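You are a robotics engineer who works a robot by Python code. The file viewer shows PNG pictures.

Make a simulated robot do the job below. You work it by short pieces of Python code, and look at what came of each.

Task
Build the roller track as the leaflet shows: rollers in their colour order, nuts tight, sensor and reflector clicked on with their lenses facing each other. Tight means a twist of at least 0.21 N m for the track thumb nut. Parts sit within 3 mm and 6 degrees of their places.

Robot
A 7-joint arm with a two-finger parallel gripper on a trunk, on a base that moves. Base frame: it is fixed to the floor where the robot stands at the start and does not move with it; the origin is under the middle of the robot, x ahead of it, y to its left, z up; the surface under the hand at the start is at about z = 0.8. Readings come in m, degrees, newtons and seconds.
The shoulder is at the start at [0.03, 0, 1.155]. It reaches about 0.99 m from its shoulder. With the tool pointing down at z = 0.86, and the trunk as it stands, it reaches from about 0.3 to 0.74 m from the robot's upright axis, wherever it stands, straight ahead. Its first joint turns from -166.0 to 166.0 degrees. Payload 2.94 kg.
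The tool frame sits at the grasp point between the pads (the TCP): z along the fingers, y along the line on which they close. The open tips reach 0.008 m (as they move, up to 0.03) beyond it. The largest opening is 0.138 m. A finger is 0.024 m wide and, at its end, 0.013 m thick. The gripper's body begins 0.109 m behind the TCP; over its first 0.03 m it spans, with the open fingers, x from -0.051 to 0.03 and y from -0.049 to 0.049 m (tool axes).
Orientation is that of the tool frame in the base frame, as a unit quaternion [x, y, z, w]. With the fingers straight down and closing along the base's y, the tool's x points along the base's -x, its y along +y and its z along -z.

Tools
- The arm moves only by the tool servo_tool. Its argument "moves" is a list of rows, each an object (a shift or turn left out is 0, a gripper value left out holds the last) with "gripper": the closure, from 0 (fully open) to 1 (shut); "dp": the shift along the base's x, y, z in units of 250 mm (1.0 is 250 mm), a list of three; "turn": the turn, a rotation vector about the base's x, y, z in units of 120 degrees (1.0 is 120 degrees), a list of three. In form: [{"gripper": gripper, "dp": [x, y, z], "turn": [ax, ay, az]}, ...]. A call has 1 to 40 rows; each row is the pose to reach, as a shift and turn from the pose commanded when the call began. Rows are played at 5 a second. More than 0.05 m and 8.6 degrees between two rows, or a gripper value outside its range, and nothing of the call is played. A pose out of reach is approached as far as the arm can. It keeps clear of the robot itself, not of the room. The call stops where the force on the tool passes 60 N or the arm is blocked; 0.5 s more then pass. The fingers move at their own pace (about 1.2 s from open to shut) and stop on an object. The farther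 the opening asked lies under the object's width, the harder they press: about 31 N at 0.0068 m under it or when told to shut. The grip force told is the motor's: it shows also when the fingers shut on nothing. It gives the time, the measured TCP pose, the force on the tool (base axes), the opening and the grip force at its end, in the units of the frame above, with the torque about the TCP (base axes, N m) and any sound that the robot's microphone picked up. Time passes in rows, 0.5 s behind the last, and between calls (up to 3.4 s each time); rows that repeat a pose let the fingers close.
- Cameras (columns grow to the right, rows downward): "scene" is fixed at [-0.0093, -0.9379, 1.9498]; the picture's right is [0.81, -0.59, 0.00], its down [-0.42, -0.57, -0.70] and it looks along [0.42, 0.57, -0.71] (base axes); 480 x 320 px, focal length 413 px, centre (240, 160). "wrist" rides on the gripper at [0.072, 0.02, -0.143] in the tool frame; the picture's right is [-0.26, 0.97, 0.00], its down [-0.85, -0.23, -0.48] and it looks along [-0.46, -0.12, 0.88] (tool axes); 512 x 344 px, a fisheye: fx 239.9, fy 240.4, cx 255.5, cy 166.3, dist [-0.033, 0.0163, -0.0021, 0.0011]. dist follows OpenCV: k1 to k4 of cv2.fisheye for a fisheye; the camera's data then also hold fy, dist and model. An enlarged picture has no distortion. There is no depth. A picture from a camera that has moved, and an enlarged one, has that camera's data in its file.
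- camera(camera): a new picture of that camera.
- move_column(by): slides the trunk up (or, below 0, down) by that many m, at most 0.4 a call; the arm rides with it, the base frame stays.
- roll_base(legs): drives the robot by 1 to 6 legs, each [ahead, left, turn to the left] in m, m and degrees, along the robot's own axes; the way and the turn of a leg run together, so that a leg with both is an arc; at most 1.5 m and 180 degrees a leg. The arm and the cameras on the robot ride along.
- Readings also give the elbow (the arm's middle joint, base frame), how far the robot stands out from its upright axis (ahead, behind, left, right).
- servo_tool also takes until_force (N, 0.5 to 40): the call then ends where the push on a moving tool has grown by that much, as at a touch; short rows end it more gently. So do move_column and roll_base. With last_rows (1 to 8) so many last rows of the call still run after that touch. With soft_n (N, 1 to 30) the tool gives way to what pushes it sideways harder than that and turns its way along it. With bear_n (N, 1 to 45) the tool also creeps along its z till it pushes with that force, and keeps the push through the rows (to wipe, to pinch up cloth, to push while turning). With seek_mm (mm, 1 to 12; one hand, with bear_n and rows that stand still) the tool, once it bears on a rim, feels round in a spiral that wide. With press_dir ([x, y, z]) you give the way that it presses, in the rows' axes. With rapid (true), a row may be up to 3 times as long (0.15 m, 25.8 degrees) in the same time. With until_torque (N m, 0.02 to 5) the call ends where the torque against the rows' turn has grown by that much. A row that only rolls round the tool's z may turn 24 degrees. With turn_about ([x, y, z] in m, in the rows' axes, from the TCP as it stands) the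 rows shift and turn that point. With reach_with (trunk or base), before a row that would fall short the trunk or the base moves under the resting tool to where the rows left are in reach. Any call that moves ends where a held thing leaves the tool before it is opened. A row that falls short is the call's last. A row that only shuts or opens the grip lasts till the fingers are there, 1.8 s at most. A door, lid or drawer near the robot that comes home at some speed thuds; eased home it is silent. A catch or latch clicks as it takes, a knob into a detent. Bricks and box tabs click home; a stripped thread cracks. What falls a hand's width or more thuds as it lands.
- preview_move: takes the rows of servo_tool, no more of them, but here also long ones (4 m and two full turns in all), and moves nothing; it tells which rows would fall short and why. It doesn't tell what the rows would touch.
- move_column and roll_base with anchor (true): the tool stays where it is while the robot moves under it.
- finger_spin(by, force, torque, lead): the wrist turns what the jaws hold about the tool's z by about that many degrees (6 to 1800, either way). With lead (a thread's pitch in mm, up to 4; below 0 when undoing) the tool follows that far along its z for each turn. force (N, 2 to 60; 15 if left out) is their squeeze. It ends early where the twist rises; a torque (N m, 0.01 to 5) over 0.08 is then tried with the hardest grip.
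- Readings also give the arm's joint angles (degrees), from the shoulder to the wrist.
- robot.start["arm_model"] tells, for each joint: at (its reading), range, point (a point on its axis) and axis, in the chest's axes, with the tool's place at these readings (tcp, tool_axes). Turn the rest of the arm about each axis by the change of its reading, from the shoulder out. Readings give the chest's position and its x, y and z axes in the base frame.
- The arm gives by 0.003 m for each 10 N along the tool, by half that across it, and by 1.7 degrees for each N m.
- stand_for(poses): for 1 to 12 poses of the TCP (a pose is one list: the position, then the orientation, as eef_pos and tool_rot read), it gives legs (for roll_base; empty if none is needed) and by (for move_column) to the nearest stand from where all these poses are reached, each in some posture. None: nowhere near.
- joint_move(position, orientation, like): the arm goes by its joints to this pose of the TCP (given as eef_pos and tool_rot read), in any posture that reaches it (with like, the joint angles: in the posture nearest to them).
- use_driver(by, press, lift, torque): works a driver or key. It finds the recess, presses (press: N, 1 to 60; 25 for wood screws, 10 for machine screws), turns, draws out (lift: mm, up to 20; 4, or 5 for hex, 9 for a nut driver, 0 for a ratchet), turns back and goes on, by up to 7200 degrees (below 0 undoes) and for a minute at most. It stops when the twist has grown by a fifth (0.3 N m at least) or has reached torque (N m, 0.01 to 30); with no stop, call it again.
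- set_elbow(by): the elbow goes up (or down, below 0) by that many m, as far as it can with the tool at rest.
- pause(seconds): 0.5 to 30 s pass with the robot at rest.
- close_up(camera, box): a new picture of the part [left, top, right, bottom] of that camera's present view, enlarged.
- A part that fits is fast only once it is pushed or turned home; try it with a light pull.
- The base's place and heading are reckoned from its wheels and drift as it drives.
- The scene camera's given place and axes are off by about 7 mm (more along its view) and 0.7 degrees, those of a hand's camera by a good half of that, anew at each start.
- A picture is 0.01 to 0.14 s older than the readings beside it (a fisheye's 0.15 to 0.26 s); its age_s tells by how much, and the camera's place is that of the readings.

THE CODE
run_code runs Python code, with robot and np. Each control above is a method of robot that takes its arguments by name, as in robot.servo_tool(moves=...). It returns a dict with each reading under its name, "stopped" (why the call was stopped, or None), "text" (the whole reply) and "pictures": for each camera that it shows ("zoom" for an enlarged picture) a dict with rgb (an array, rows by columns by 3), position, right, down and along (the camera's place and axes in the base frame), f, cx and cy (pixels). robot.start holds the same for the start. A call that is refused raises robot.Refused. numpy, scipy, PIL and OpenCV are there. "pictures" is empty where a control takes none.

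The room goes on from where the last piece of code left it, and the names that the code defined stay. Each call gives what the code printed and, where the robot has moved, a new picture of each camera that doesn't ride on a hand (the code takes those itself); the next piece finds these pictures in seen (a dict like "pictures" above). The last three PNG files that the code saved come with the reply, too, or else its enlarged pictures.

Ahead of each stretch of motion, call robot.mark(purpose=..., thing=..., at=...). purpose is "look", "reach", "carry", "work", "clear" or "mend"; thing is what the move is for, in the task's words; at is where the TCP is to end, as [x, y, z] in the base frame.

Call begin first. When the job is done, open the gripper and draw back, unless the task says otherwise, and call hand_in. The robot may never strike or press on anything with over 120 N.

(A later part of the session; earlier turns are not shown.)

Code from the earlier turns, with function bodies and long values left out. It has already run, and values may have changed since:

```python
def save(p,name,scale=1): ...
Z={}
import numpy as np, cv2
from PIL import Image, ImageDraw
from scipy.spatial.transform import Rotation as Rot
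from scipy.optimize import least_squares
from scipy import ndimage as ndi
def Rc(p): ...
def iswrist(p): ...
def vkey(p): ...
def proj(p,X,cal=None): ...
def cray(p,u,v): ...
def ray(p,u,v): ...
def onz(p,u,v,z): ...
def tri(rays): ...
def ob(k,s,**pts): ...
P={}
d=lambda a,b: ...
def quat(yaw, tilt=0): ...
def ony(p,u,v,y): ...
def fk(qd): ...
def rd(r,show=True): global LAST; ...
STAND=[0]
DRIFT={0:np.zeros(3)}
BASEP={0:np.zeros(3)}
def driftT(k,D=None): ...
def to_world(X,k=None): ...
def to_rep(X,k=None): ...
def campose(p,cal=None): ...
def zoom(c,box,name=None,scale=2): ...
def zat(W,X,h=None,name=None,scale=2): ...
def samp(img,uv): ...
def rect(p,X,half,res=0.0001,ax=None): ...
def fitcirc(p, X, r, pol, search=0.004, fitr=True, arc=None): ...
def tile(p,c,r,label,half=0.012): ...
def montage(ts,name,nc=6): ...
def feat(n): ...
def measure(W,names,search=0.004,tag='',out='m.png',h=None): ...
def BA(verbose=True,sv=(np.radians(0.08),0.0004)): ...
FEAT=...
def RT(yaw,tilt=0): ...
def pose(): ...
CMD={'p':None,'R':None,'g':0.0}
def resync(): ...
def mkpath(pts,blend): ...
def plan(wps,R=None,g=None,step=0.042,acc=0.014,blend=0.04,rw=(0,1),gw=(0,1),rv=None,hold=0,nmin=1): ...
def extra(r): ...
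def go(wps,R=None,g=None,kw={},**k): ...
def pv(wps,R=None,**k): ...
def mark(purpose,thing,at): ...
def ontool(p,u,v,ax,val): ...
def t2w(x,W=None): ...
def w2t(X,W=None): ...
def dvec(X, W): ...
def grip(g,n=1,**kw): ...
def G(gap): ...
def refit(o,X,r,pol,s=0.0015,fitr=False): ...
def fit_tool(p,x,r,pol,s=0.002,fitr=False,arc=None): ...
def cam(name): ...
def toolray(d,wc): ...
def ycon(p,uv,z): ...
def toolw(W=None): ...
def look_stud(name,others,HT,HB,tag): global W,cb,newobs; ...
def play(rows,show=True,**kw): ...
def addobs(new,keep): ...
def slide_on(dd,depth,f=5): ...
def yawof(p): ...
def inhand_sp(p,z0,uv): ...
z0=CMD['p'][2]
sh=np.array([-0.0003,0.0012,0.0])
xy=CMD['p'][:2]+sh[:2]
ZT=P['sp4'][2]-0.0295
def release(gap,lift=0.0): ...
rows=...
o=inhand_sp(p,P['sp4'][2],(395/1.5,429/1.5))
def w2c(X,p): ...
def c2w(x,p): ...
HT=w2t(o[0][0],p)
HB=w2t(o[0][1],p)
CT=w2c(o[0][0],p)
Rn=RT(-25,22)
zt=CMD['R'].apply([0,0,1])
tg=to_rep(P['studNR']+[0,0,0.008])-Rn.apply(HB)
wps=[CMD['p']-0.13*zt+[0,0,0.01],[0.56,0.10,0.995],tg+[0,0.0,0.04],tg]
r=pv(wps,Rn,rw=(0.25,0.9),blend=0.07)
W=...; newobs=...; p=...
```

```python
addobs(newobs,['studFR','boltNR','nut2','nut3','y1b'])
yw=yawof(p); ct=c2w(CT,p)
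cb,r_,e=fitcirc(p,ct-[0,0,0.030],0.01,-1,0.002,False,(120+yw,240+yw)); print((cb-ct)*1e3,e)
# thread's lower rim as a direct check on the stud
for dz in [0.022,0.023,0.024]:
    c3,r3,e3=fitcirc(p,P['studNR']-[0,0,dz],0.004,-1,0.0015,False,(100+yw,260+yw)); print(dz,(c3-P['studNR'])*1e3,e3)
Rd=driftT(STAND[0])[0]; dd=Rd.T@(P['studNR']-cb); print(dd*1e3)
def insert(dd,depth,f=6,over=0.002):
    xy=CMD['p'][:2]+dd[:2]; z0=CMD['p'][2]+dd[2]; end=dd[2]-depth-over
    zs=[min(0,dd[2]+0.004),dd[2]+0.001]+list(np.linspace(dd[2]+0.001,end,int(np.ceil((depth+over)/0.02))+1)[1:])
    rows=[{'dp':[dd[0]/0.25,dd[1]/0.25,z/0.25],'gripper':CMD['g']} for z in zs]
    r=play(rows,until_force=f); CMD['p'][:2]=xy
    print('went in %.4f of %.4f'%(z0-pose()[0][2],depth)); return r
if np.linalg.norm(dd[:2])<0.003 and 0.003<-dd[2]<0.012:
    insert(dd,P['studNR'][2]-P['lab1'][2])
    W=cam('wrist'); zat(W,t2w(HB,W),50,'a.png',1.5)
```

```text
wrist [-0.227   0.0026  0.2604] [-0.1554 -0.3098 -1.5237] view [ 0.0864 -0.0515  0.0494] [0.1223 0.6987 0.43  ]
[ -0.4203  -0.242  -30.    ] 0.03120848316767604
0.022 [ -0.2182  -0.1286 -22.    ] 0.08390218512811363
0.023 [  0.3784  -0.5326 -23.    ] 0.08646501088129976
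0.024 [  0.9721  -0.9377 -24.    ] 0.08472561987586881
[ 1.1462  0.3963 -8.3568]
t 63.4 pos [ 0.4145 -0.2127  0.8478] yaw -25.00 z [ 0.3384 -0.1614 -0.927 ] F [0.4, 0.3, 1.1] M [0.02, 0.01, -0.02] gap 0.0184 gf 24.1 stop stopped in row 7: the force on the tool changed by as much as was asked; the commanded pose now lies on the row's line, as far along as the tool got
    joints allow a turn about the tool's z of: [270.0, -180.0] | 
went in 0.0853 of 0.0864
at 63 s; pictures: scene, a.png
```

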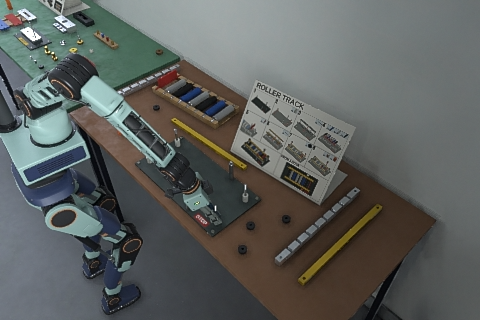

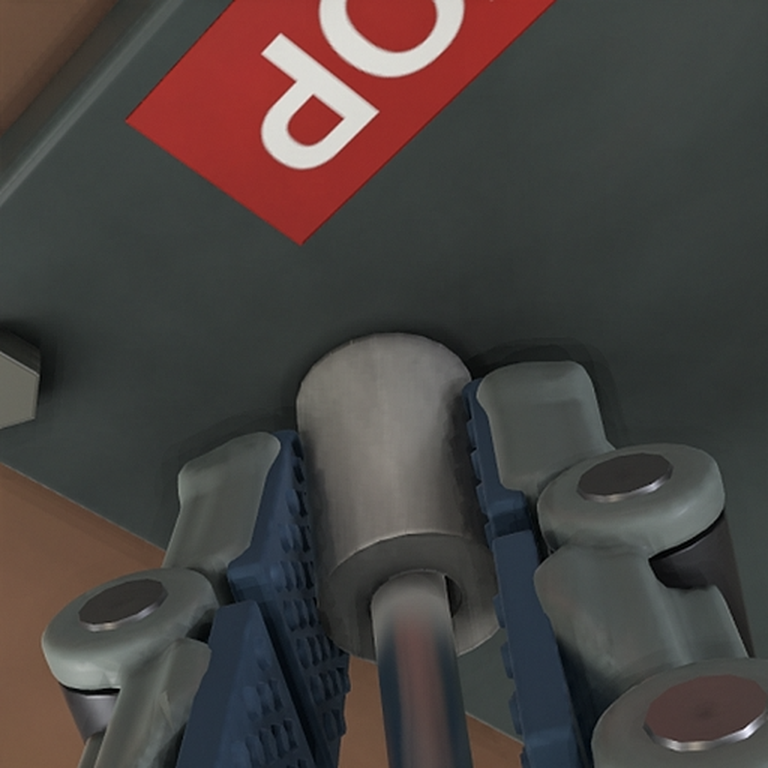

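```python
S=cam('scene')
def strip(pics,A,B,z,w=0.02,res=0.00033,ext=0.02):
    A=np.r_[A[:2],z];B=np.r_[B[:2],z]; L=np.linalg.norm(B-A); e=(B-A)/L; n=np.array([e[1],-e[0],0])
    a,b=np.meshgrid(np.arange(-ext,L+ext,res),np.arange(-w,w,res)); X=A+a[...,None]*e+b[...,None]*n
    out=np.zeros(a.shape+(3,),np.uint8)
    for p in pics:
        uv=proj(p,X).astype(np.float32)-0.5; h,wd=p['rgb'].shape[:2]
        m=(uv[...,0]>1)&(uv[...,0]<wd-2)&(uv[...,1]>1)&(uv[...,1]<h-2)
        im=cv2.remap(p['rgb'],uv[...,0],uv[...,1],cv2.INTER_CUBIC); out[m]=im[m]
    out=np.clip(255*(out/255.)**0.75,0,255).astype(np.uint8)
    return out
def ticks(im,ss,ext=0.02,res=0.00033):
    for s in ss:
        x=int(round((s+ext)/res)); cv2.line(im,(x,0),(x,22),(255,0,255),1); cv2.line(im,(x,im.shape[0]-22),(x,im.shape[0]),(255,0,255),1)
    return im
ims=[]
for a,b in [('railLa','railLb'),('railRa','railRb')]:
    pics=[zat(S,P[a]+(P[b]-P[a])*t) for t in (0.15,0.5,0.85)]
    L=np.linalg.norm(P[b]-P[a]); print(L,P[a],P[b])
    ims.append(ticks(strip(pics,P[a],P[b],P[a][2]),[0,L]+[L/2+0.044*(i-3.5) for i in range(8)]))
w=min(i.shape[1] for i in ims); Image.fromarray(np.vstack([i[:,:w] for i in ims])).save('a.png')
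print(np.linalg.norm(P['studNL']-P['studNR']),np.linalg.norm(P['studFL']-P['studFR']))
print('green corner',tri([ray(Z['w0a'],1040/3,540/3),ray(S,203/3,332/3)]))
print('rail bottom',onz(Z['h'],310/3,550/3,0.7983),onz(Z['h'],319/3,473/3,P['railRa'][2]))
```

```text
0.39031306823179973 [0.3941 0.6274 0.8233] [0.7821 0.6693 0.8233]
0.39068962496812 [ 0.4979 -0.4554  0.8233] [ 0.8857 -0.408   0.8233]
0.39004574451945917 0.38997880145126335
green corner (array([0.2311, 0.6899, 0.796 ]), [0.0038150531304673697, 0.0038150531304674967])
rail bottom [ 0.4846 -0.4669  0.7983] [ 0.4846 -0.4667  0.8233]
at 63 s; pictures: a.png
```

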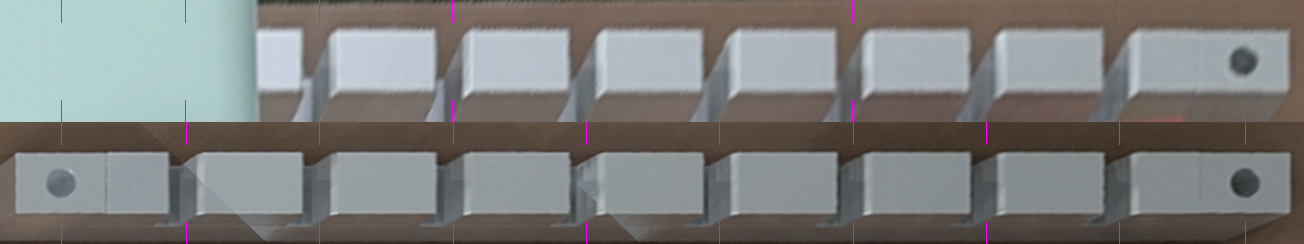

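```python
ZT=P['sp1'][2]-0.030
def yawAB(A,B): return np.degrees(np.arctan2(B[1]-A[1],B[0]-A[0]))
def ryaw(y): return y-np.degrees(DRIFT[STAND[0]][2])
C=(P['railLa']+P['railLb'])/2; Rn=RT(ryaw(yawAB(P['railLa'],P['railLb'])))
tg=to_rep(np.r_[C[:2],ZT+0.0355]); print(tg,ZT)
wps=[CMD['p']+[-0.005,0.0,0.135],tg+[0,0,0.13],tg]
r=pv(wps,Rn,rw=(0.15,0.8),blend=0.07)
if 'every row' in r['text']:
    mark('clear','spacer',CMD['p']+[0,0,0.1])
    release(0.04)
    mark('reach','slotted rail',tg)
    rows=plan(wps,Rn,rw=(0.15,0.8),blend=0.07)
    rows+=[dict(rows[-1],gripper=G(0.008))]*2
    play(rows); print(LAST['joint angles'])
    W=cam('wrist'); save(W,'b.png',2)
    S=cam('scene'); zat(S,C,name='a.png')
```

```text
[0.5912 0.6465 0.8332] 0.797692191761922
every row is in reach
t 71.3 pos [0.5918 0.6465 0.8324] yaw 5.96 z [ 0.0001 -0.002  -1.    ] F [-0.1, -0.4, 0.6] M [0.01, 0.0, 0.0] gap 0.0199 gf 30.9 stop None
   err mm [ 0.6 -0.  -0.8] deg [-0.11 -0.01  0.04] mean force: [-0.11, 0.22, -0.25] | joints allow a turn about the tool's z of: [170.0, -240.0]
[-23.3, 59.1, 20.2, 76.4, -23.3, 48.6, 44.2]
at 71 s; pictures: scene, b.png, a.png
```

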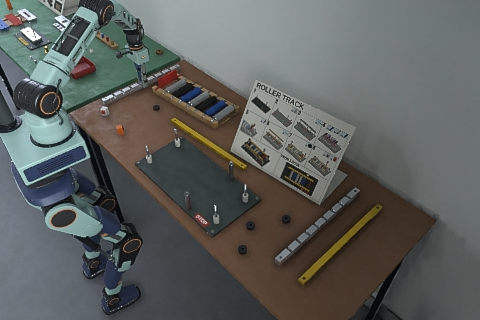

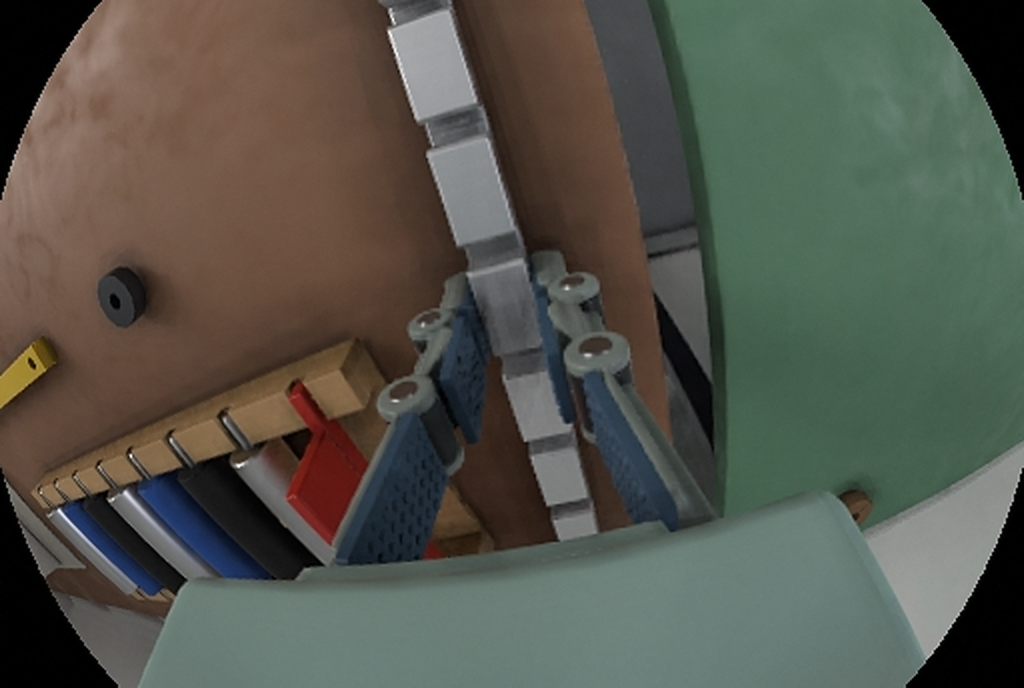

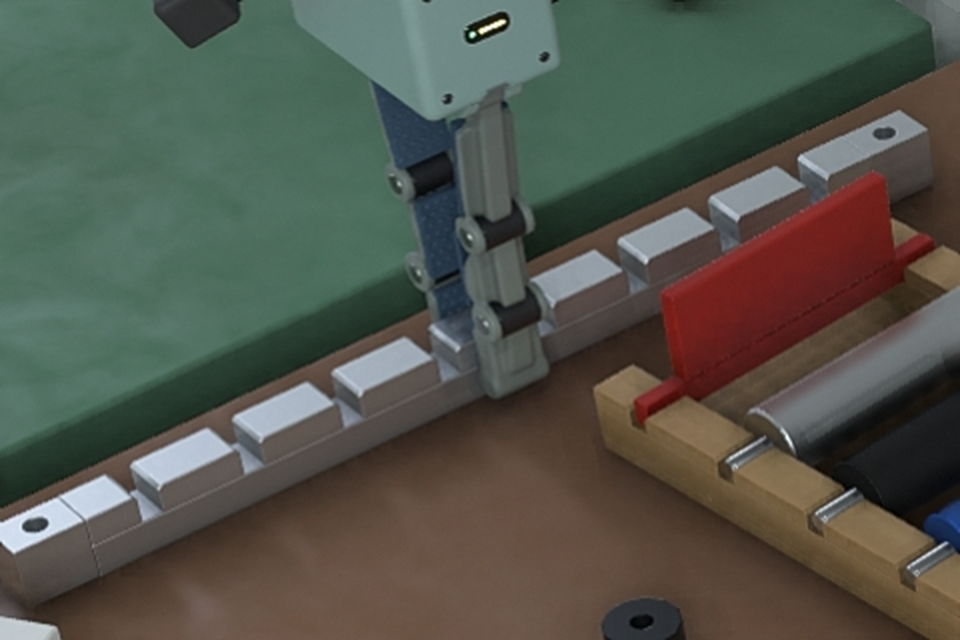

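```python
nS=measure(S,['railLa','railLb'],0.003,'s2','a.png')
A=onz(nS[0][0],nS[0][2],nS[0][3],P['railLa'][2]); B=onz(nS[1][0],nS[1][2],nS[1][3],P['railLa'][2])
print(A,B,yawAB(A,B))
pc=to_world(CMD['p']); Rw=Rot.from_matrix(driftT(STAND[0])[0])*CMD['R']
HC=Rw.inv().apply((A+B)/2-pc); dy=yawAB(A,B)-yawAB(P['railLa'],P['railLb']); print('rail top centre in tool',HC,dy)
RH=P['railLa'][2]-ZT
Cs=(P['studFL']+P['studFR'])/2; Rn=RT(ryaw(yawAB(P['studFL'],P['studFR']))-dy)
tg=to_rep(Cs+[0,0,0.010+RH])-Rn.apply(HC); print(tg)
wps=[CMD['p']+[0,0,0.135],tg+[0,0.02,0.03],tg]
kw_=dict(rw=(0.14,0.8),blend=0.06,step=0.036,acc=0.01)
r=pv(wps,Rn,**kw_)
if 'every row' in r['text']:
    mark('carry','slotted rail',tg-[0,0,0.066])
    go(wps,Rn,**kw_); print(LAST['joint angles'])
    W=cam('wrist'); save(W,'b.png',2)
    S=cam('scene'); zoom('scene',[155,110,275,200],'c.png',3)
```

```text
railLa d [-0.07  0.27] r 4.69 e 0.06
railLb d [-0.16 -0.02] r 4.58 e 0.07
[0.394  0.6276 0.8233] [0.782  0.6692 0.8233] 6.118117156549309
rail top centre in tool [0.0001 0.0001 0.0099] -0.04169038437146977
[ 0.5294 -0.0078  0.9394]
every row is in reach
t 76.9 pos [ 0.528  -0.0079  0.9404] yaw -83.35 z [ 0.  0. -1.] F [-1.2, 1.0, -4.8] M [0.02, 0.02, 0.02] gap 0.0199 gf 30.8 stop None
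   err mm [-1.4 -0.1  1. ] deg [ 0.    0.   -0.09] joints allow a turn about the tool's z of: [170.0, -260.0]
[34.9, 36.2, -1.5, 96.6, 1.0, 47.0, 46.7]
at 77 s; pictures: scene, a.png, b.png, c.png
```

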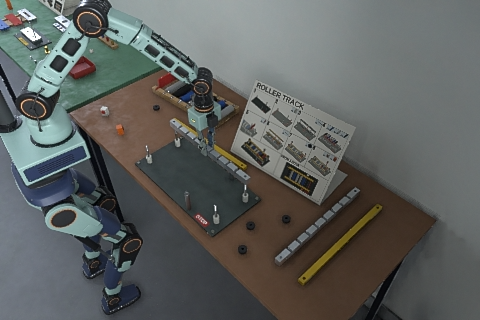

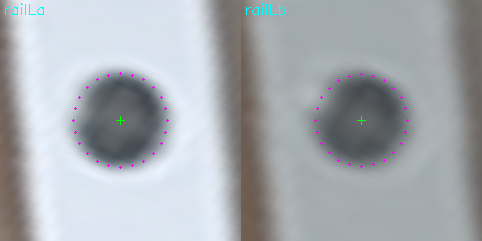

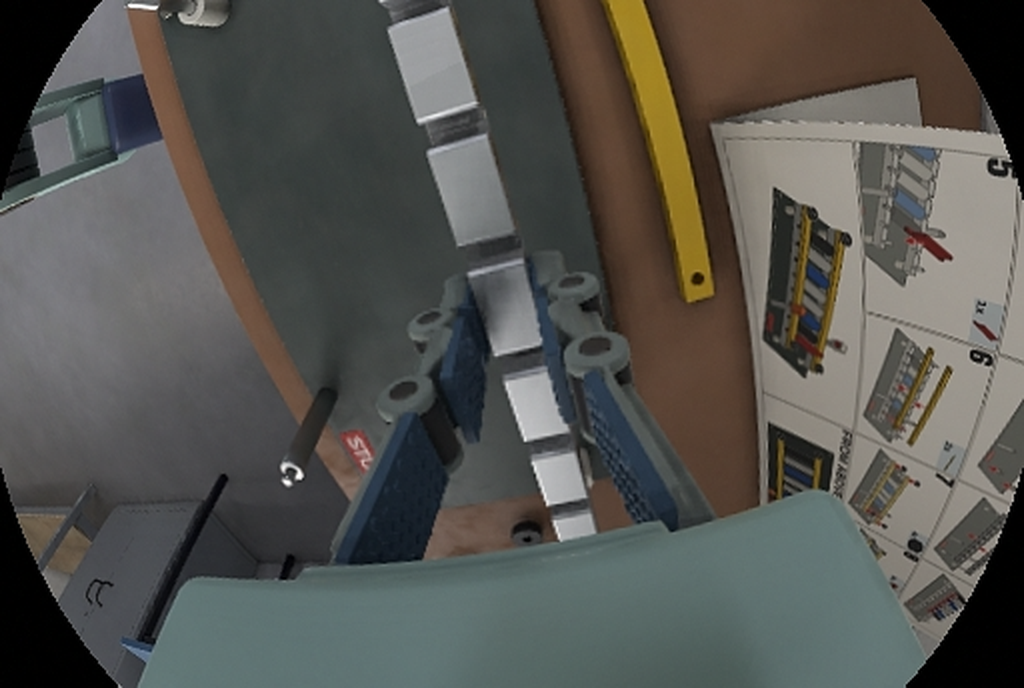

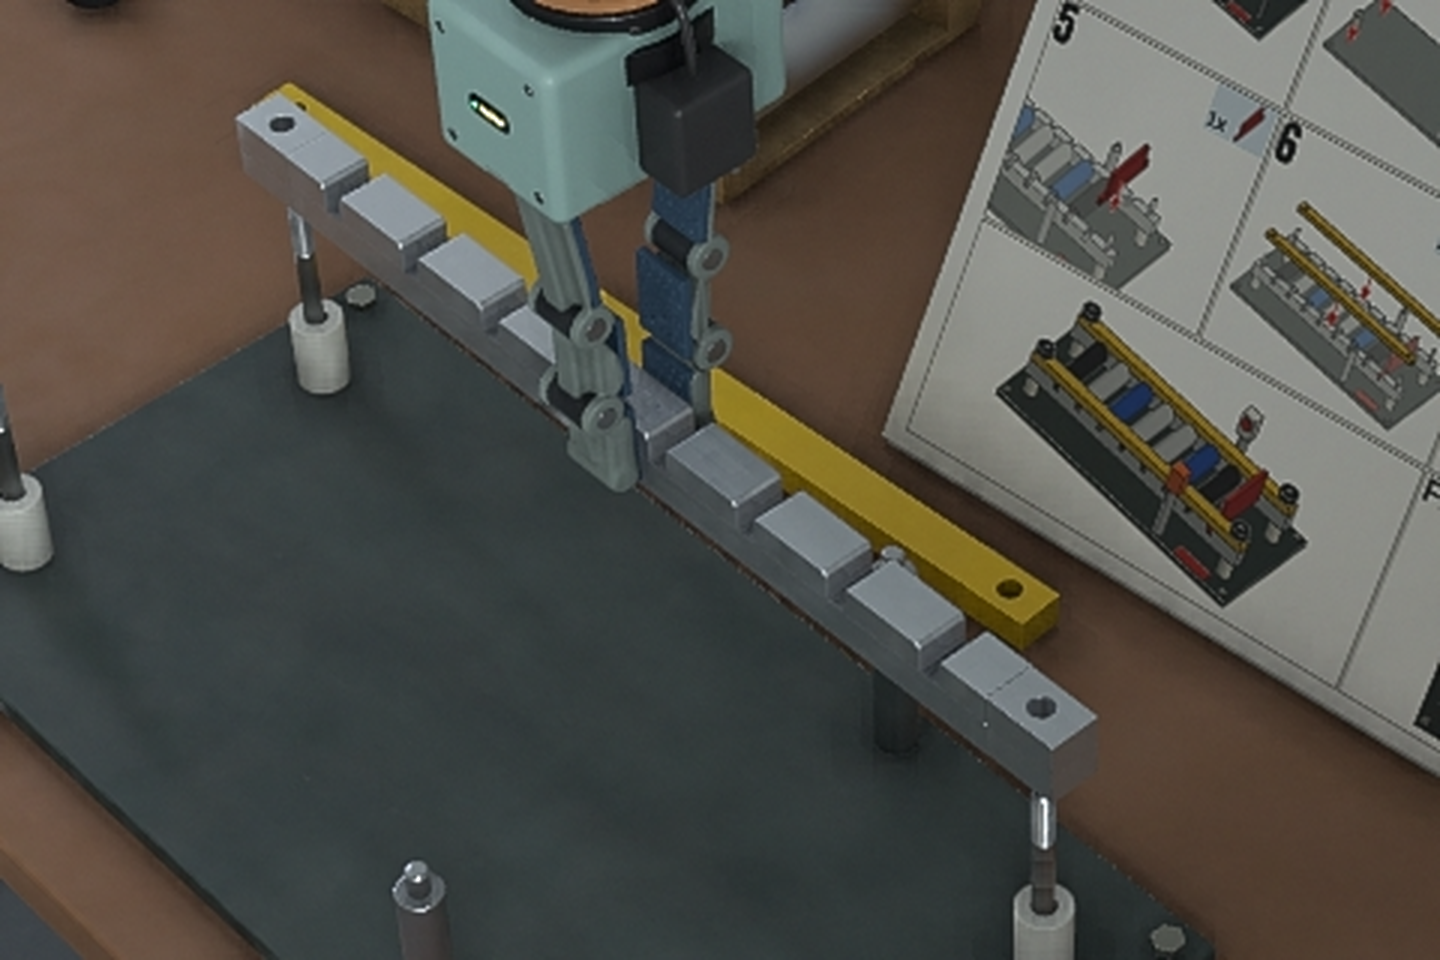

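```python
Z['r1']=zat(W,t2w([0.07,0,0.01],W),45,'a.png',1.5)
Z['r2']=zat(W,t2w([-0.08,0,0.01],W),45,'b.png',1.5)
FEAT['post']=(0.003,0)
newobs=measure(W,['y1b','postN','nut2','nut1','studNL'],0.004,'w10','c.png')
```

```text
y1b d [-0.76 -0.29] r 4.75 e 0.03
postN d [-0.89 -1.83] r 2.67 e 0.06
nut2 d [ 2.55 -2.85] r 4.50 e 0.14
nut1 d [-0.48 -0.69] r 4.58 e 0.07
studNL d [ 3.66 -2.95] r 3.36 e 0.20
at 77 s; pictures: a.png, b.png, c.png
```

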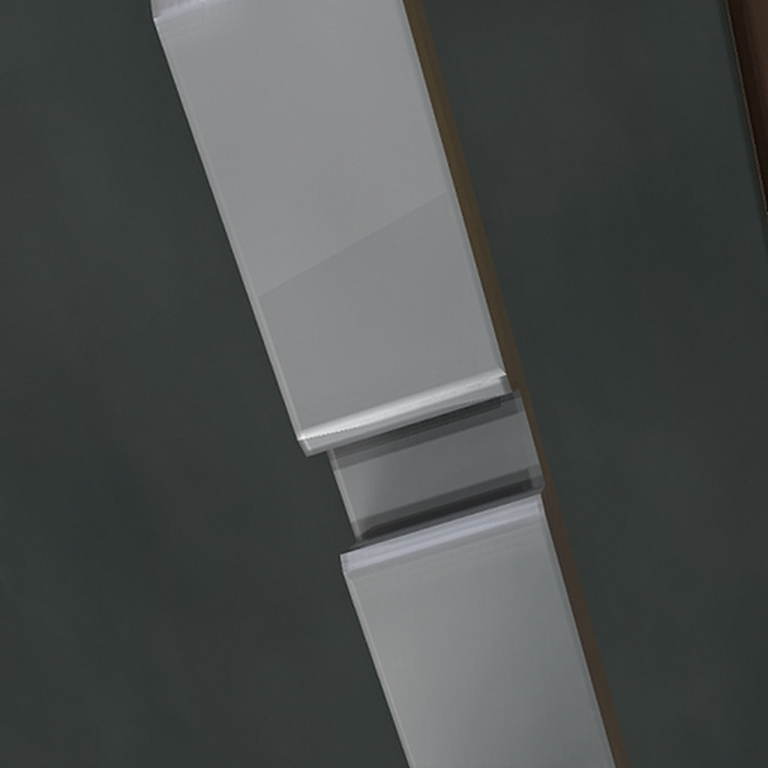

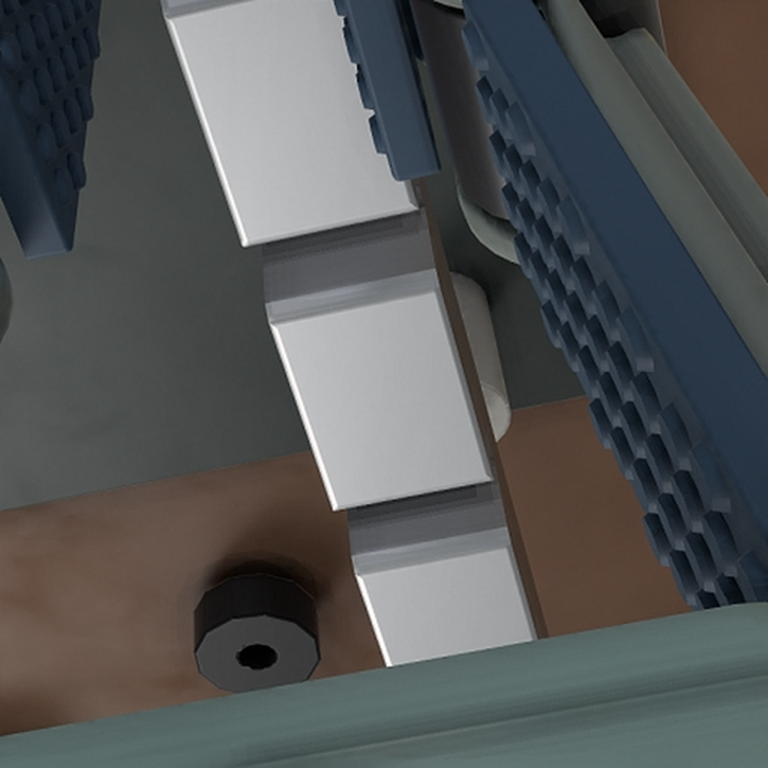

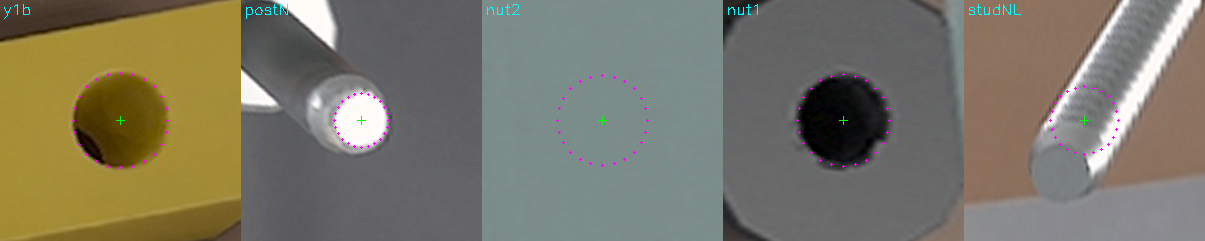

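```python
FEAT['post']=(0.00267,0)
o=newobs[4]; X=onz(o[0],o[2],o[3],P['studNL'][2])+[-0.0053,0.0023,0]
newobs[4],t=refit(o,X,0.00297,0,0.0008)
addobs(newobs,['y1b','postN','nut1','studNL'])
lib4=r'''
def edgepts(p,A,B,nout,n=12,w=0.0015,pol=0):
    # image points of the edge near the 3D segment A-B, searched along 3D direction nout; pol=-1: darker outside
    img=p['rgb'].astype(float); out=[]
    s=np.linspace(-w,w,61); e=(B-A)/np.linalg.norm(B-A); h,wd=img.shape[:2]
    ch=[ndi.gaussian_filter(img[...,c],0.7) for c in range(3)]
    for t in np.linspace(0,1,n):
        X=A+(B-A)*t; uv=proj(p,X+s[:,None]*nout)
        if uv.min()<3 or uv[:,0].max()>wd-3 or uv[:,1].max()>h-3: continue
        I=np.mean([[samp(c,proj(p,X+e*k+s[:,None]*nout)) for c in ch] for k in (-0.0005,0,0.0005)],0)
        Gd=np.gradient(I,axis=1)
        Gm=np.linalg.norm(Gd,axis=0) if pol==0 else np.clip(pol*Gd.mean(0),0,None)
        i=np.argmax(Gm)
        if i<3 or i>57 or np.ptp(I,axis=1).max()<12: continue
        j0=i;j1=i
        while j0>0 and Gm[j0-1]>0.6*Gm[i]: j0-=1
        while j1<60 and Gm[j1+1]>0.6*Gm[i]: j1+=1
        ww=Gm[j0:j1+1]-0.6*Gm[i]; out.append(proj(p,X+nout*(ww@s[j0:j1+1]/ww.sum())))
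    return out
def Rbar(x): return Rot.from_euler('ZYX',x[3:6]).as_matrix()
def fitbar(x0,holes,edges,L=0.390,prior=None):
    # bar frame: origin at the middle of its top face, x along it; holes: (pic,u,v,sign); edges: (pic,uv,y,z)
    hr=[(ray(p,u,v),sg) for p,u,v,sg in holes]; er=[(ray(p,*uv),y,z,0.00006 if iswrist(p) else 0.0002) for p,uv,y,z in edges]
    def res(x):
        R=Rbar(x); c=x[:3]; r=[]
        for (o,d),sg in hr:
            X=c+R@[sg*L/2,0,0]; r+=list(np.cross(X-o,d)/0.00012)
        for (o,d),y,z,sg in er:
            nn=np.cross(d,R[:,0]); nn/=np.linalg.norm(nn); r.append((c+R@[0,y*(1+x[6]),z]-o)@nn/(sg*3))
        r+=[(x[5]-x0[5])/np.radians(0.3),(x[4]-x0[4])/np.radians(0.3),(x[2]-x0[2])/0.002,x[6]/0.015]
        return np.array(r)
    so=least_squares(res,np.r_[x0[:6],0],x_scale=0.001,loss='soft_l1')
    C=np.linalg.pinv(so.jac.T@so.jac)
    return so.x,so.fun,np.sqrt(np.diag(C))
'''
open('lib4.py','w').write(lib4); exec(lib4)
def barstate(x0,W,S,segs,holes=(-1,1),rh=0.00475,out='a.png'):
    ts=[];H=[];E=[]
    R=Rbar(x0)
    for sg in holes:
        X=x0[:3]+R@[sg*0.195,0,0]; p=zat(S,X); c,r,e=fitcirc(p,X,rh,1,0.004); H.append((p,*proj(p,c),sg)); ts.append(tile(p,c,r,'h%d %.2f'%(sg,e)))
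    x,f,sd=fitbar(x0,H,[]) if H else (np.r_[x0,0],0,0)
    pics={}
    for it,w in enumerate([0.0025,0.0008]):
        R=Rbar(x);E=[]
        for (a,b,sides) in segs:
            if (a,b) not in pics: pics[(a,b)]=zat(W,x[:3]+R@[(a+b)/2,0,0],35)
            p=pics[(a,b)]
            for s_ in sides:
                E+=[(p,uv,s_*0.01,0) for uv in edgepts(p,x[:3]+R@[a,s_*0.01,0],x[:3]+R@[b,s_*0.01,0],R[:,1]*s_,6,w,-1)]
        x,f,sd=fitbar(x0,H,E)
    print('n edge',len(E),'hole res',np.round(f[:3*len(H)],1),'edge rms %.2f'%np.sqrt(np.mean(f[3*len(H):-4]**2)),'wscale %.3f'%x[6],'sd',np.round(sd[:3]*1e3,2),np.round(np.degrees(sd[3:6]),3))
    print('centre',x[:3],'yaw %.3f pitch %.3f roll %.3f'%tuple(np.degrees(x[3:6])))
    for k,p in pics.items():
        im=p['rgb'].copy()
        for q,uv,_,_ in E:
            if q is p: cv2.circle(im,(int(uv[0]),int(uv[1])),3,(255,0,255),-1)
        ts.append(cv2.resize(im,(241,241),interpolation=cv2.INTER_AREA))
    montage(ts,out); return x
def barerr(x,a,b,h):
    R=Rbar(x); Ea=P[a]-(x[:3]+R@[-0.195,0,-h]); Eb=P[b]-(x[:3]+R@[0.195,0,-h])
    dyaw=yawAB(P[a],P[b])-np.degrees(x[3]); dyaw=(dyaw+180)%360-180
    print(a,np.round(Ea*1e3,2),b,np.round(Eb*1e3,2),'dyaw %.3f'%dyaw); return (Ea+Eb)/2,dyaw
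x0=np.r_[t2w(HC,W),np.radians(yawAB(P['studFL'],P['studFR'])),0,0]
RSEG=[(-0.102,-0.076,(-1,1)),(-0.056,-0.032,(-1,1)),(0.032,0.056,(-1,)),(0.076,0.1,(-1,1)),(0.119,0.14,(-1,1))]
x=barstate(x0,W,S,RSEG); print(x0[:3])
dm,dyaw=barerr(x,'studFL','studFR',RH)
```

```text
wrist [-0.2195  0.0307  0.2737] [-0.4166 -0.7774 -1.2999] view [-0.0513 -0.1551 -0.0814] [-0.0406  0.4673 -0.2688]
n edge 50 hole res [ 0.2  0.5  0.6 -0.3 -0.4 -0.4] edge rms 0.55 wscale 0.001 sd [0.04 0.14 0.15] [0.016 0.035 0.3  ]
centre [ 0.5283 -0.0047  0.9313] yaw -83.045 pitch -0.310 roll 0.001
[ 0.5284 -0.0051  0.9305]
studFL [  0.39  -1.33 -11.24] studFR [  0.27  -1.23 -13.34] dyaw -0.016
at 77 s; pictures: a.png
```

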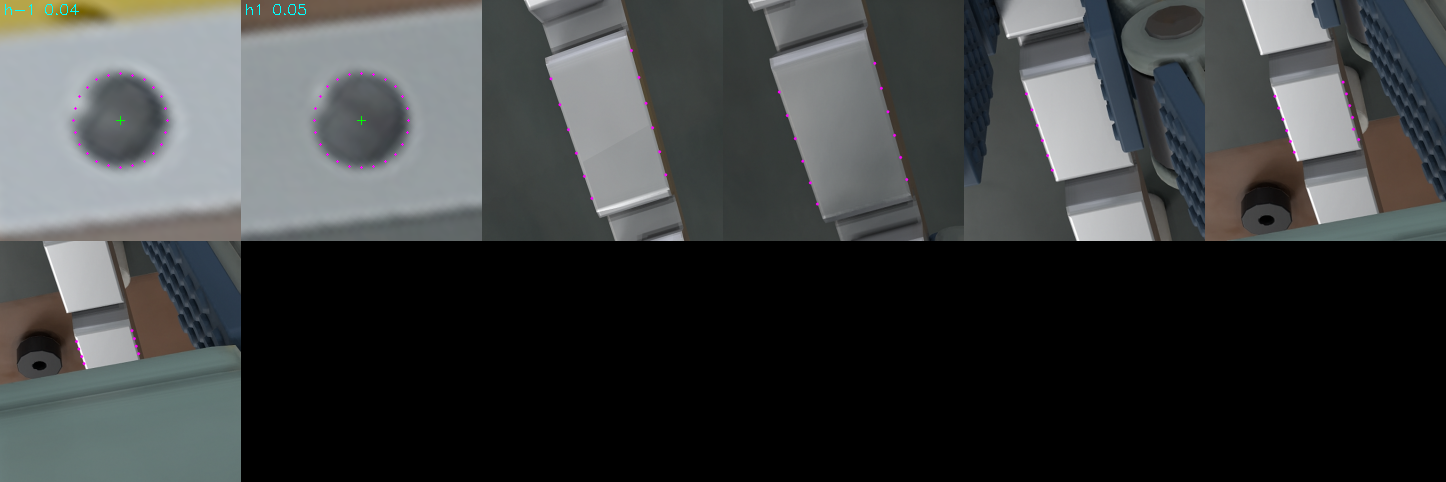

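```python
dd=driftT(STAND[0])[0].T@dm
insert(dd,P['studFL'][2]-P['lab1'][2]-0.030,f=7)
S=cam('scene'); zoom('scene',[155,120,275,210],'c.png',3)
```

```text
t 79.3 pos [ 0.5302 -0.009   0.9064] yaw -83.35 z [-0.0013 -0.0015 -1.    ] F [0.4, -0.3, -2.5] M [0.02, 0.07, -0.02] gap 0.0199 gf 30.5 stop stopped in row 4: the force on the tool changed by as much as was asked; the commanded pose now lies on the row's line, as far along as the tool got
    joints allow a turn about the tool's z of: [170.0, -260.0] | 
went in 0.0207 of 0.0563
at 79 s; pictures: scene, c.png
```

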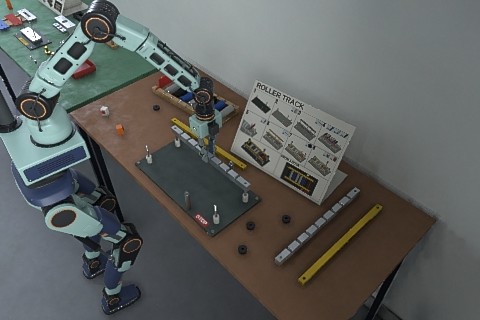

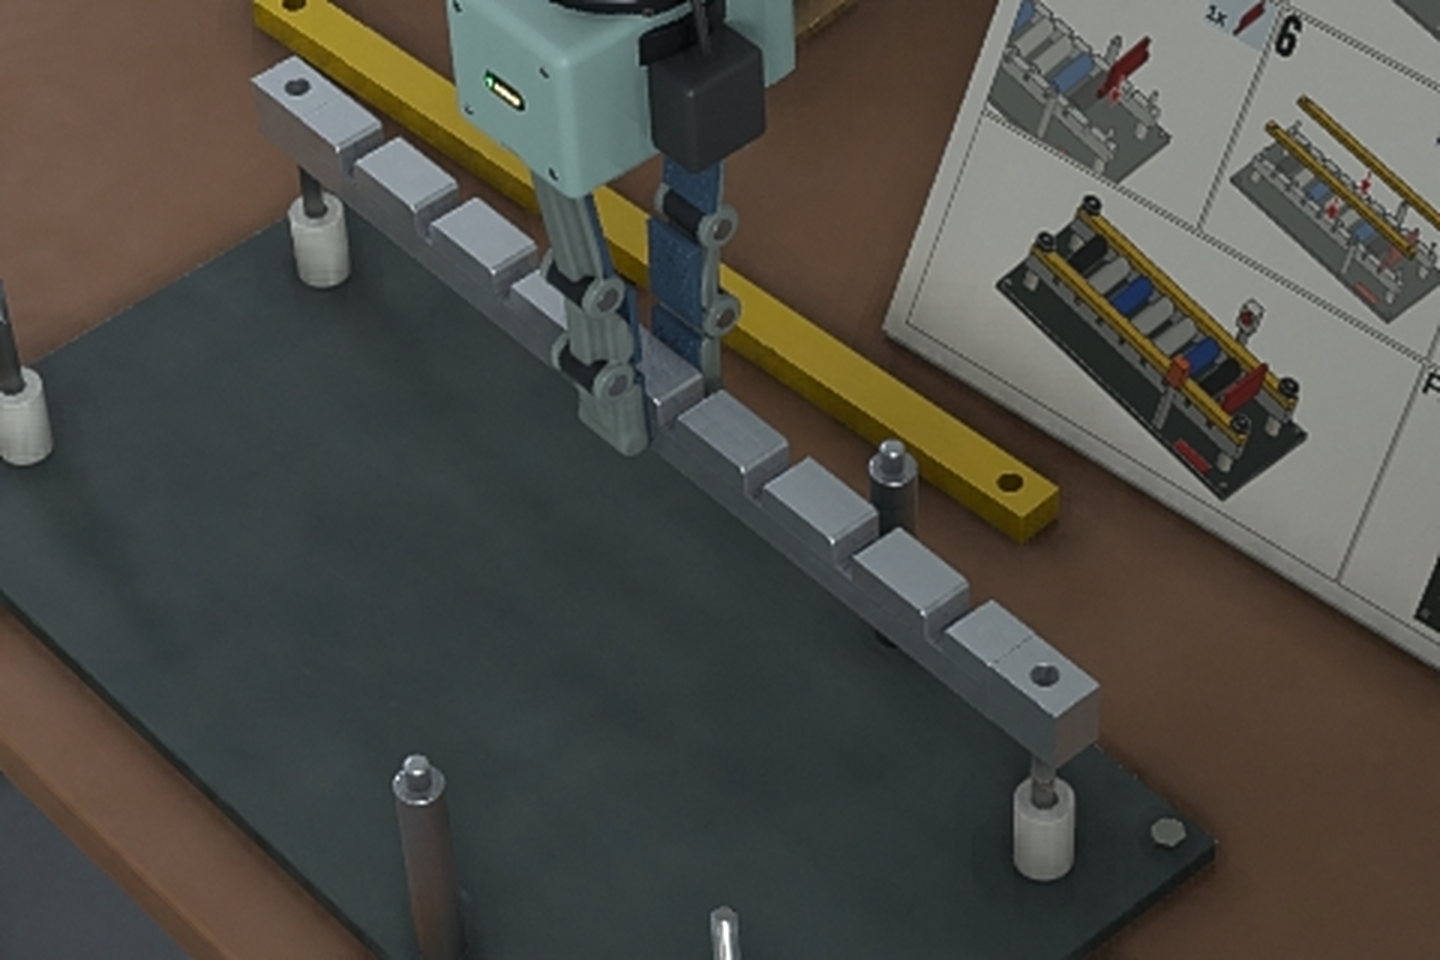

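```python
W=cam('wrist')
newobs=measure(W,['y1b','postN','nut1','postF'],0.003,'w11','c.png')
```

```text
y1b d [0.15 0.7 ] r 4.75 e 0.02
postN d [0.22 0.05] r 2.67 e 0.07
nut1 d [ 0.86 -0.42] r 4.02 e 0.16
postF d [-2.74 -2.59] r 2.42 e 0.17
at 79 s; pictures: c.png
```

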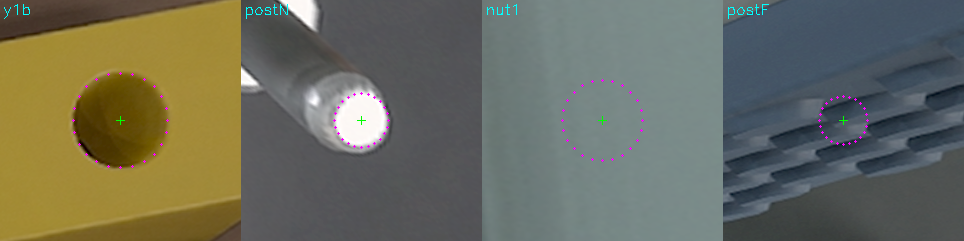

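```python
addobs(newobs,['y1b','postN'])
x0=np.r_[x[:3]+dm-[0,0,0.0207],x[3:6]]
x2=barstate(x0,W,S,RSEG); print(x0[:3])
dm2,dyaw2=barerr(x2,'studFL','studFR',RH)
ts=[]
for n in ['studFL','studFR']:
    p=zat(S,P[n],6); ts.append(cv2.resize(p['rgb'],None,fx=1.5,fy=1.5,interpolation=cv2.INTER_CUBIC))
montage(ts,'b.png')
r=robot.pause(seconds=0.5) if False else None
```

```text
wrist [-0.2215  0.0326  0.2835] [-0.3782 -0.6574 -1.3067] view [-0.0333 -0.0359 -0.0745] [-0.0926 -0.207  -0.0679]
n edge 50 hole res [ 0.2  0.2  0.3 -0.2 -0.1 -0.2] edge rms 0.15 wscale -0.003 sd [0.03 0.13 0.14] [0.015 0.035 0.3  ]
centre [ 0.5296 -0.0057  0.8977] yaw -83.104 pitch -0.019 roll 0.005
[ 0.5287 -0.006   0.8983]
studFL [-0.99 -0.52 21.53] studFR [-0.76 -0.38 21.41] dyaw 0.037
at 79 s; pictures: a.png, b.png
```

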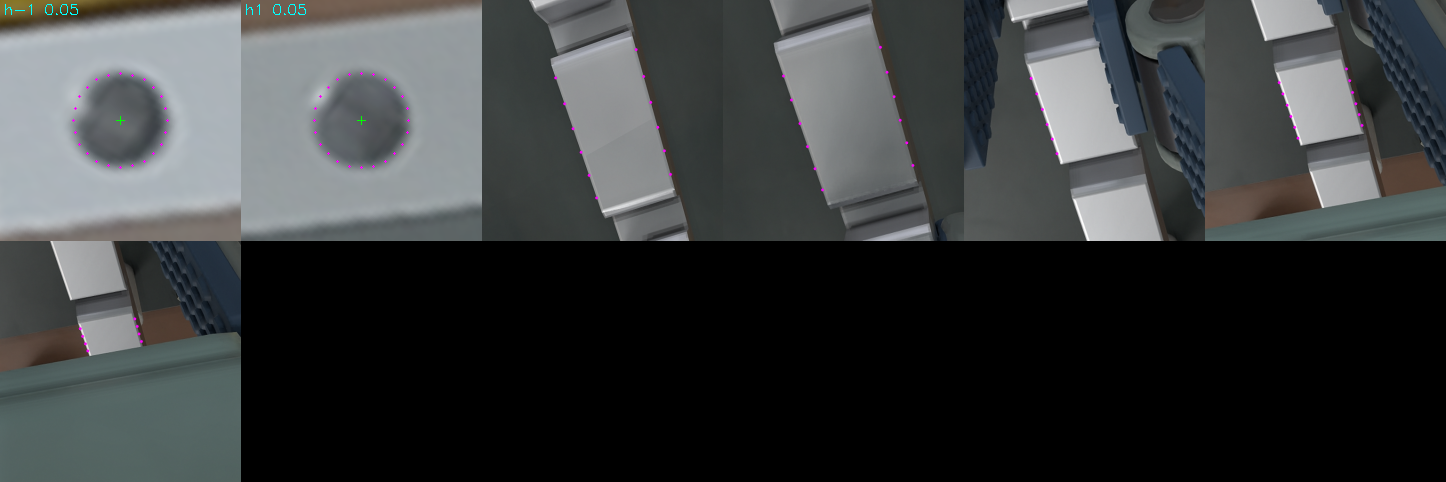

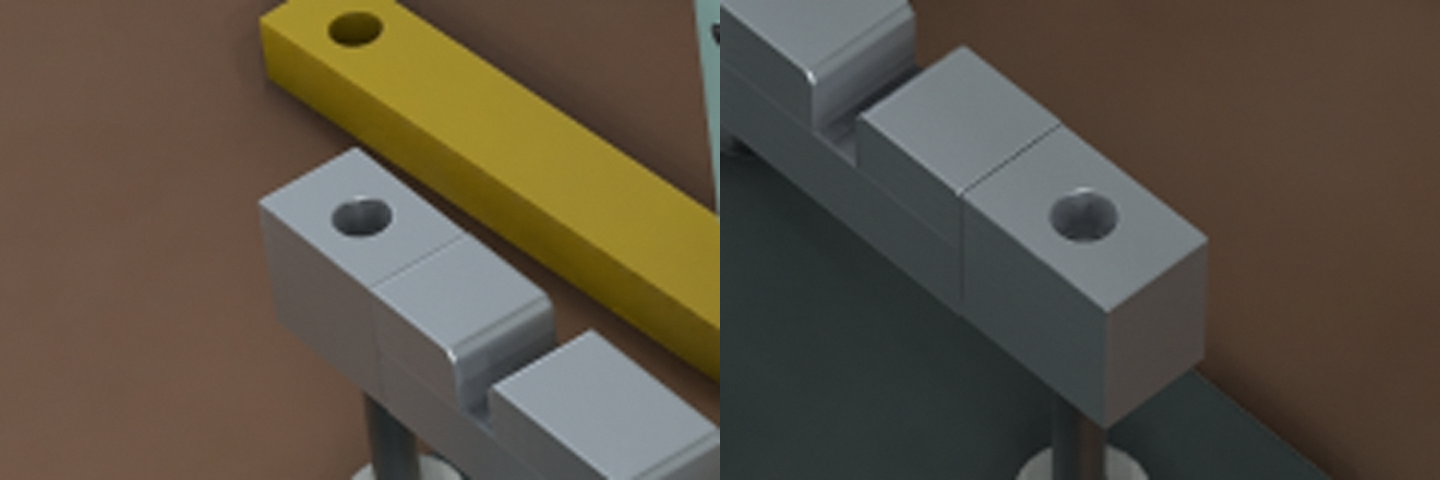

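```python
def ease_on(sh,rest,f=7,over=0.002,dyaw=0):
    z0=CMD['p'][2]; xy=CMD['p'][:2]+sh[:2]; R0=CMD['R']
    zs=[0.0008,-0.003]+list(np.linspace(-0.003,-rest-over,int(np.ceil((rest)/0.02))+1)[1:])
    rows=[{'dp':[sh[0]/0.25,sh[1]/0.25,z/0.25],'turn':[0,0,dyaw/120],'gripper':CMD['g']} for z in zs]
    r=play(rows,until_force=f); CMD['p'][:2]=xy; CMD['R']=Rot.from_euler('z',dyaw,degrees=True)*R0
    print('went %.4f of %.4f'%(z0-pose()[0][2],rest)); return r
ease_on(dm2,0.0563-0.0215)
S=cam('scene'); zoom('scene',[155,120,275,210],'c.png',3)
```

```text
t 81.4 pos [ 0.5291 -0.0098  0.8712] yaw -83.35 z [ 0.  0. -1.] F [-1.1, 0.2, 1.1] M [0.25, 0.06, 0.06] gap 0.0199 gf 30.8 stop None
   err mm [ 0.3 -0.3  1.6] deg [ 0.    0.   -0.09] joints allow a turn about the tool's z of: [170.0, -260.0]
went 0.0352 of 0.0348
at 81 s; pictures: scene, c.png
```

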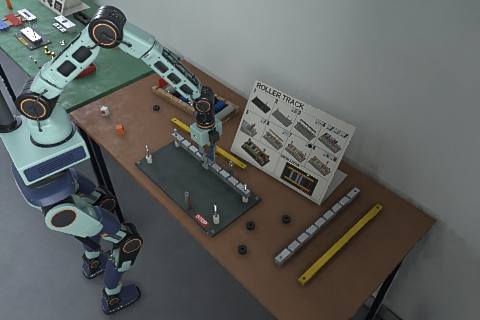

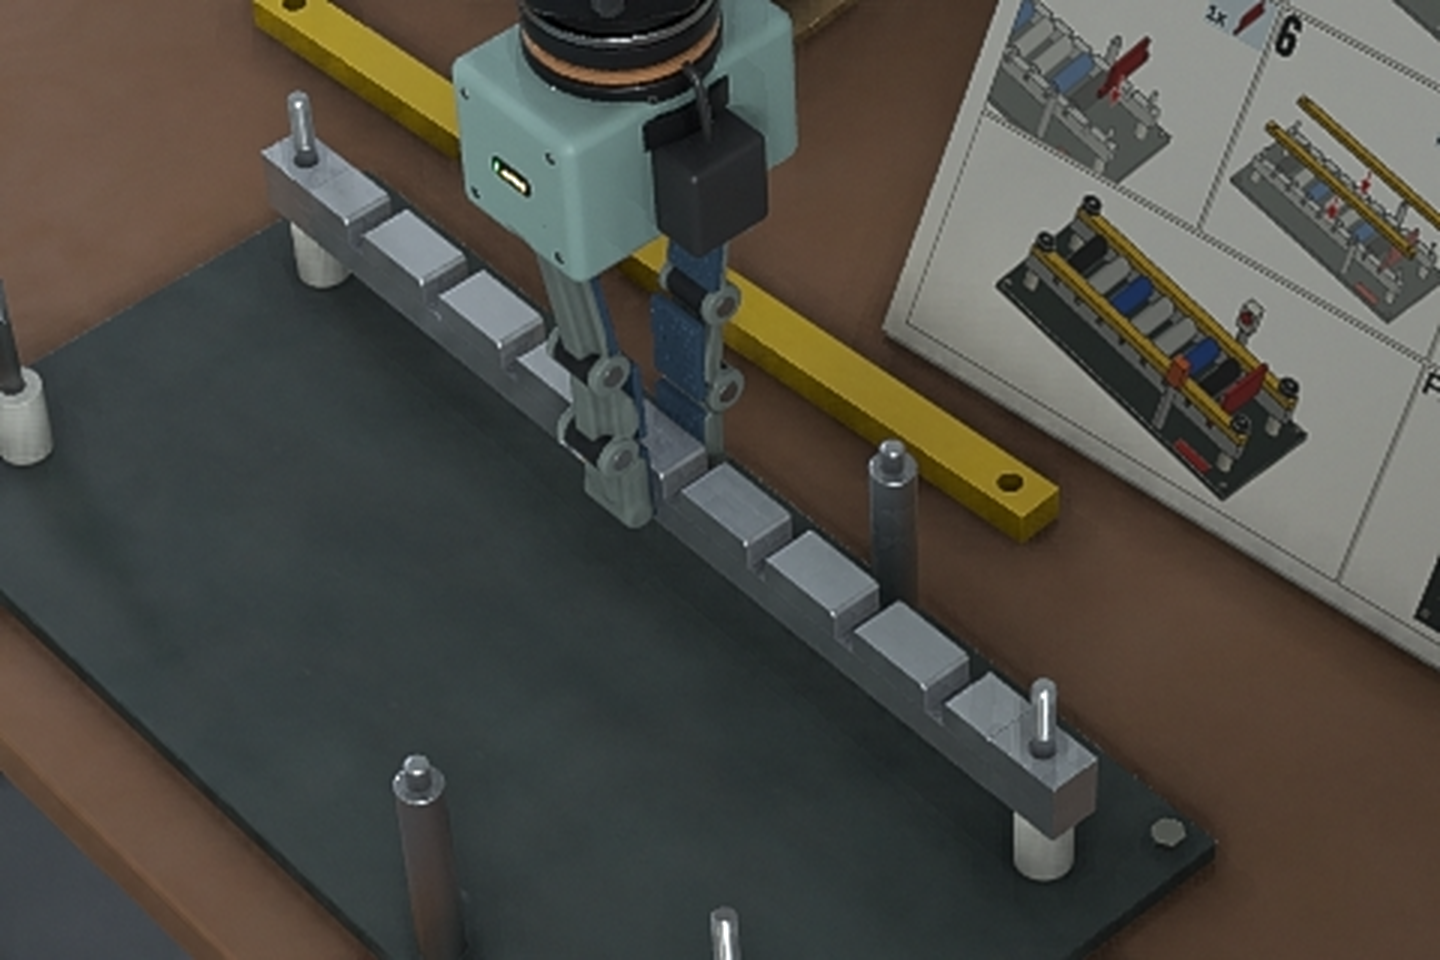

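```python
mark('clear','slotted rail',CMD['p']+[0.02,-0.02,0.125])
release(0.04,0.002)
go([CMD['p']+[0,0,0.07],CMD['p']+[0.02,-0.02,0.125]],RT(-50),rw=(0.25,1))
def drive(dx,dy,purpose,thing):
    global W
    b0=np.array(LAST['robot x, y, heading']); p0,R0=pose()
    mark(purpose,thing,CMD['p']+[dx,dy,0])
    r=rd(robot.roll_base(legs=[[dx,dy,0]])); print(extra(r),r['robot x, y, heading'],r['chest position'],r['chest axes'])
    k=len(DRIFT); b=np.array(r['chest position'])*[1,1,0]
    BASEP[k]=b; DRIFT[k]=np.r_[(to_world(b)-b)[:2],DRIFT[STAND[0]][2]]; STAND[0]=k
    p1,R1=pose(); dyaw=(R1*R0.inv()).as_rotvec()[2]
    CMD['R']=Rot.from_euler('z',dyaw)*CMD['R']; CMD['p']=np.r_[p1[:2],CMD['p'][2]]
    W=cam('wrist')
drive(0.0,-0.42,'reach','slotted rail')
save(W,'a.png',2)
newobs=measure(W,['railRa','railRb','y2a','y2b','nut1','nut2','nut3'],0.009,'w12','c.png')
```

```text
t 84.0 pos [ 0.5501 -0.0293  0.996 ] yaw -49.80 z [ 0.001  -0.0027 -1.    ] F [-1.0, -0.1, 0.4] M [0.04, 0.0, 0.0] gap 0.0397 gf 0.0 stop None
   err mm [ 1.3  0.2 -0.6] deg [-0.15 -0.06  0.2 ] joints allow a turn about the tool's z of: [200.0, -220.0]
t 88.0 pos [ 0.5518 -0.43    0.9974] yaw -49.65 z [ 0.0018 -0.0008 -1.    ] F [0.8, 0.0, -0.1] M [0.03, -0.01, 0.0] gap 0.0397 gf 0.1 stop None
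 [0.0785, -0.1079, 0.7] [0.0773, -0.1053, 1.1547] [[1.0, 0.0096, 0.0], [-0.0096, 1.0, 0.0002], [0.0, -0.0002, 1.0]]
railRa d [-3.77  0.42] r 5.01 e 0.06
railRb d [-2.62  0.69] r 4.74 e 0.05
y2a d [-3.48  0.76] r 4.79 e 0.04
y2b d [-2.69  0.62] r 4.78 e 0.03
nut1 d [-3.77  1.18] r 4.72 e 0.08
nut2 d [-3.42  0.84] r 4.44 e 0.05
nut3 d [-3.62  0.64] r 4.48 e 0.05
at 88 s; pictures: scene, a.png, c.png
```

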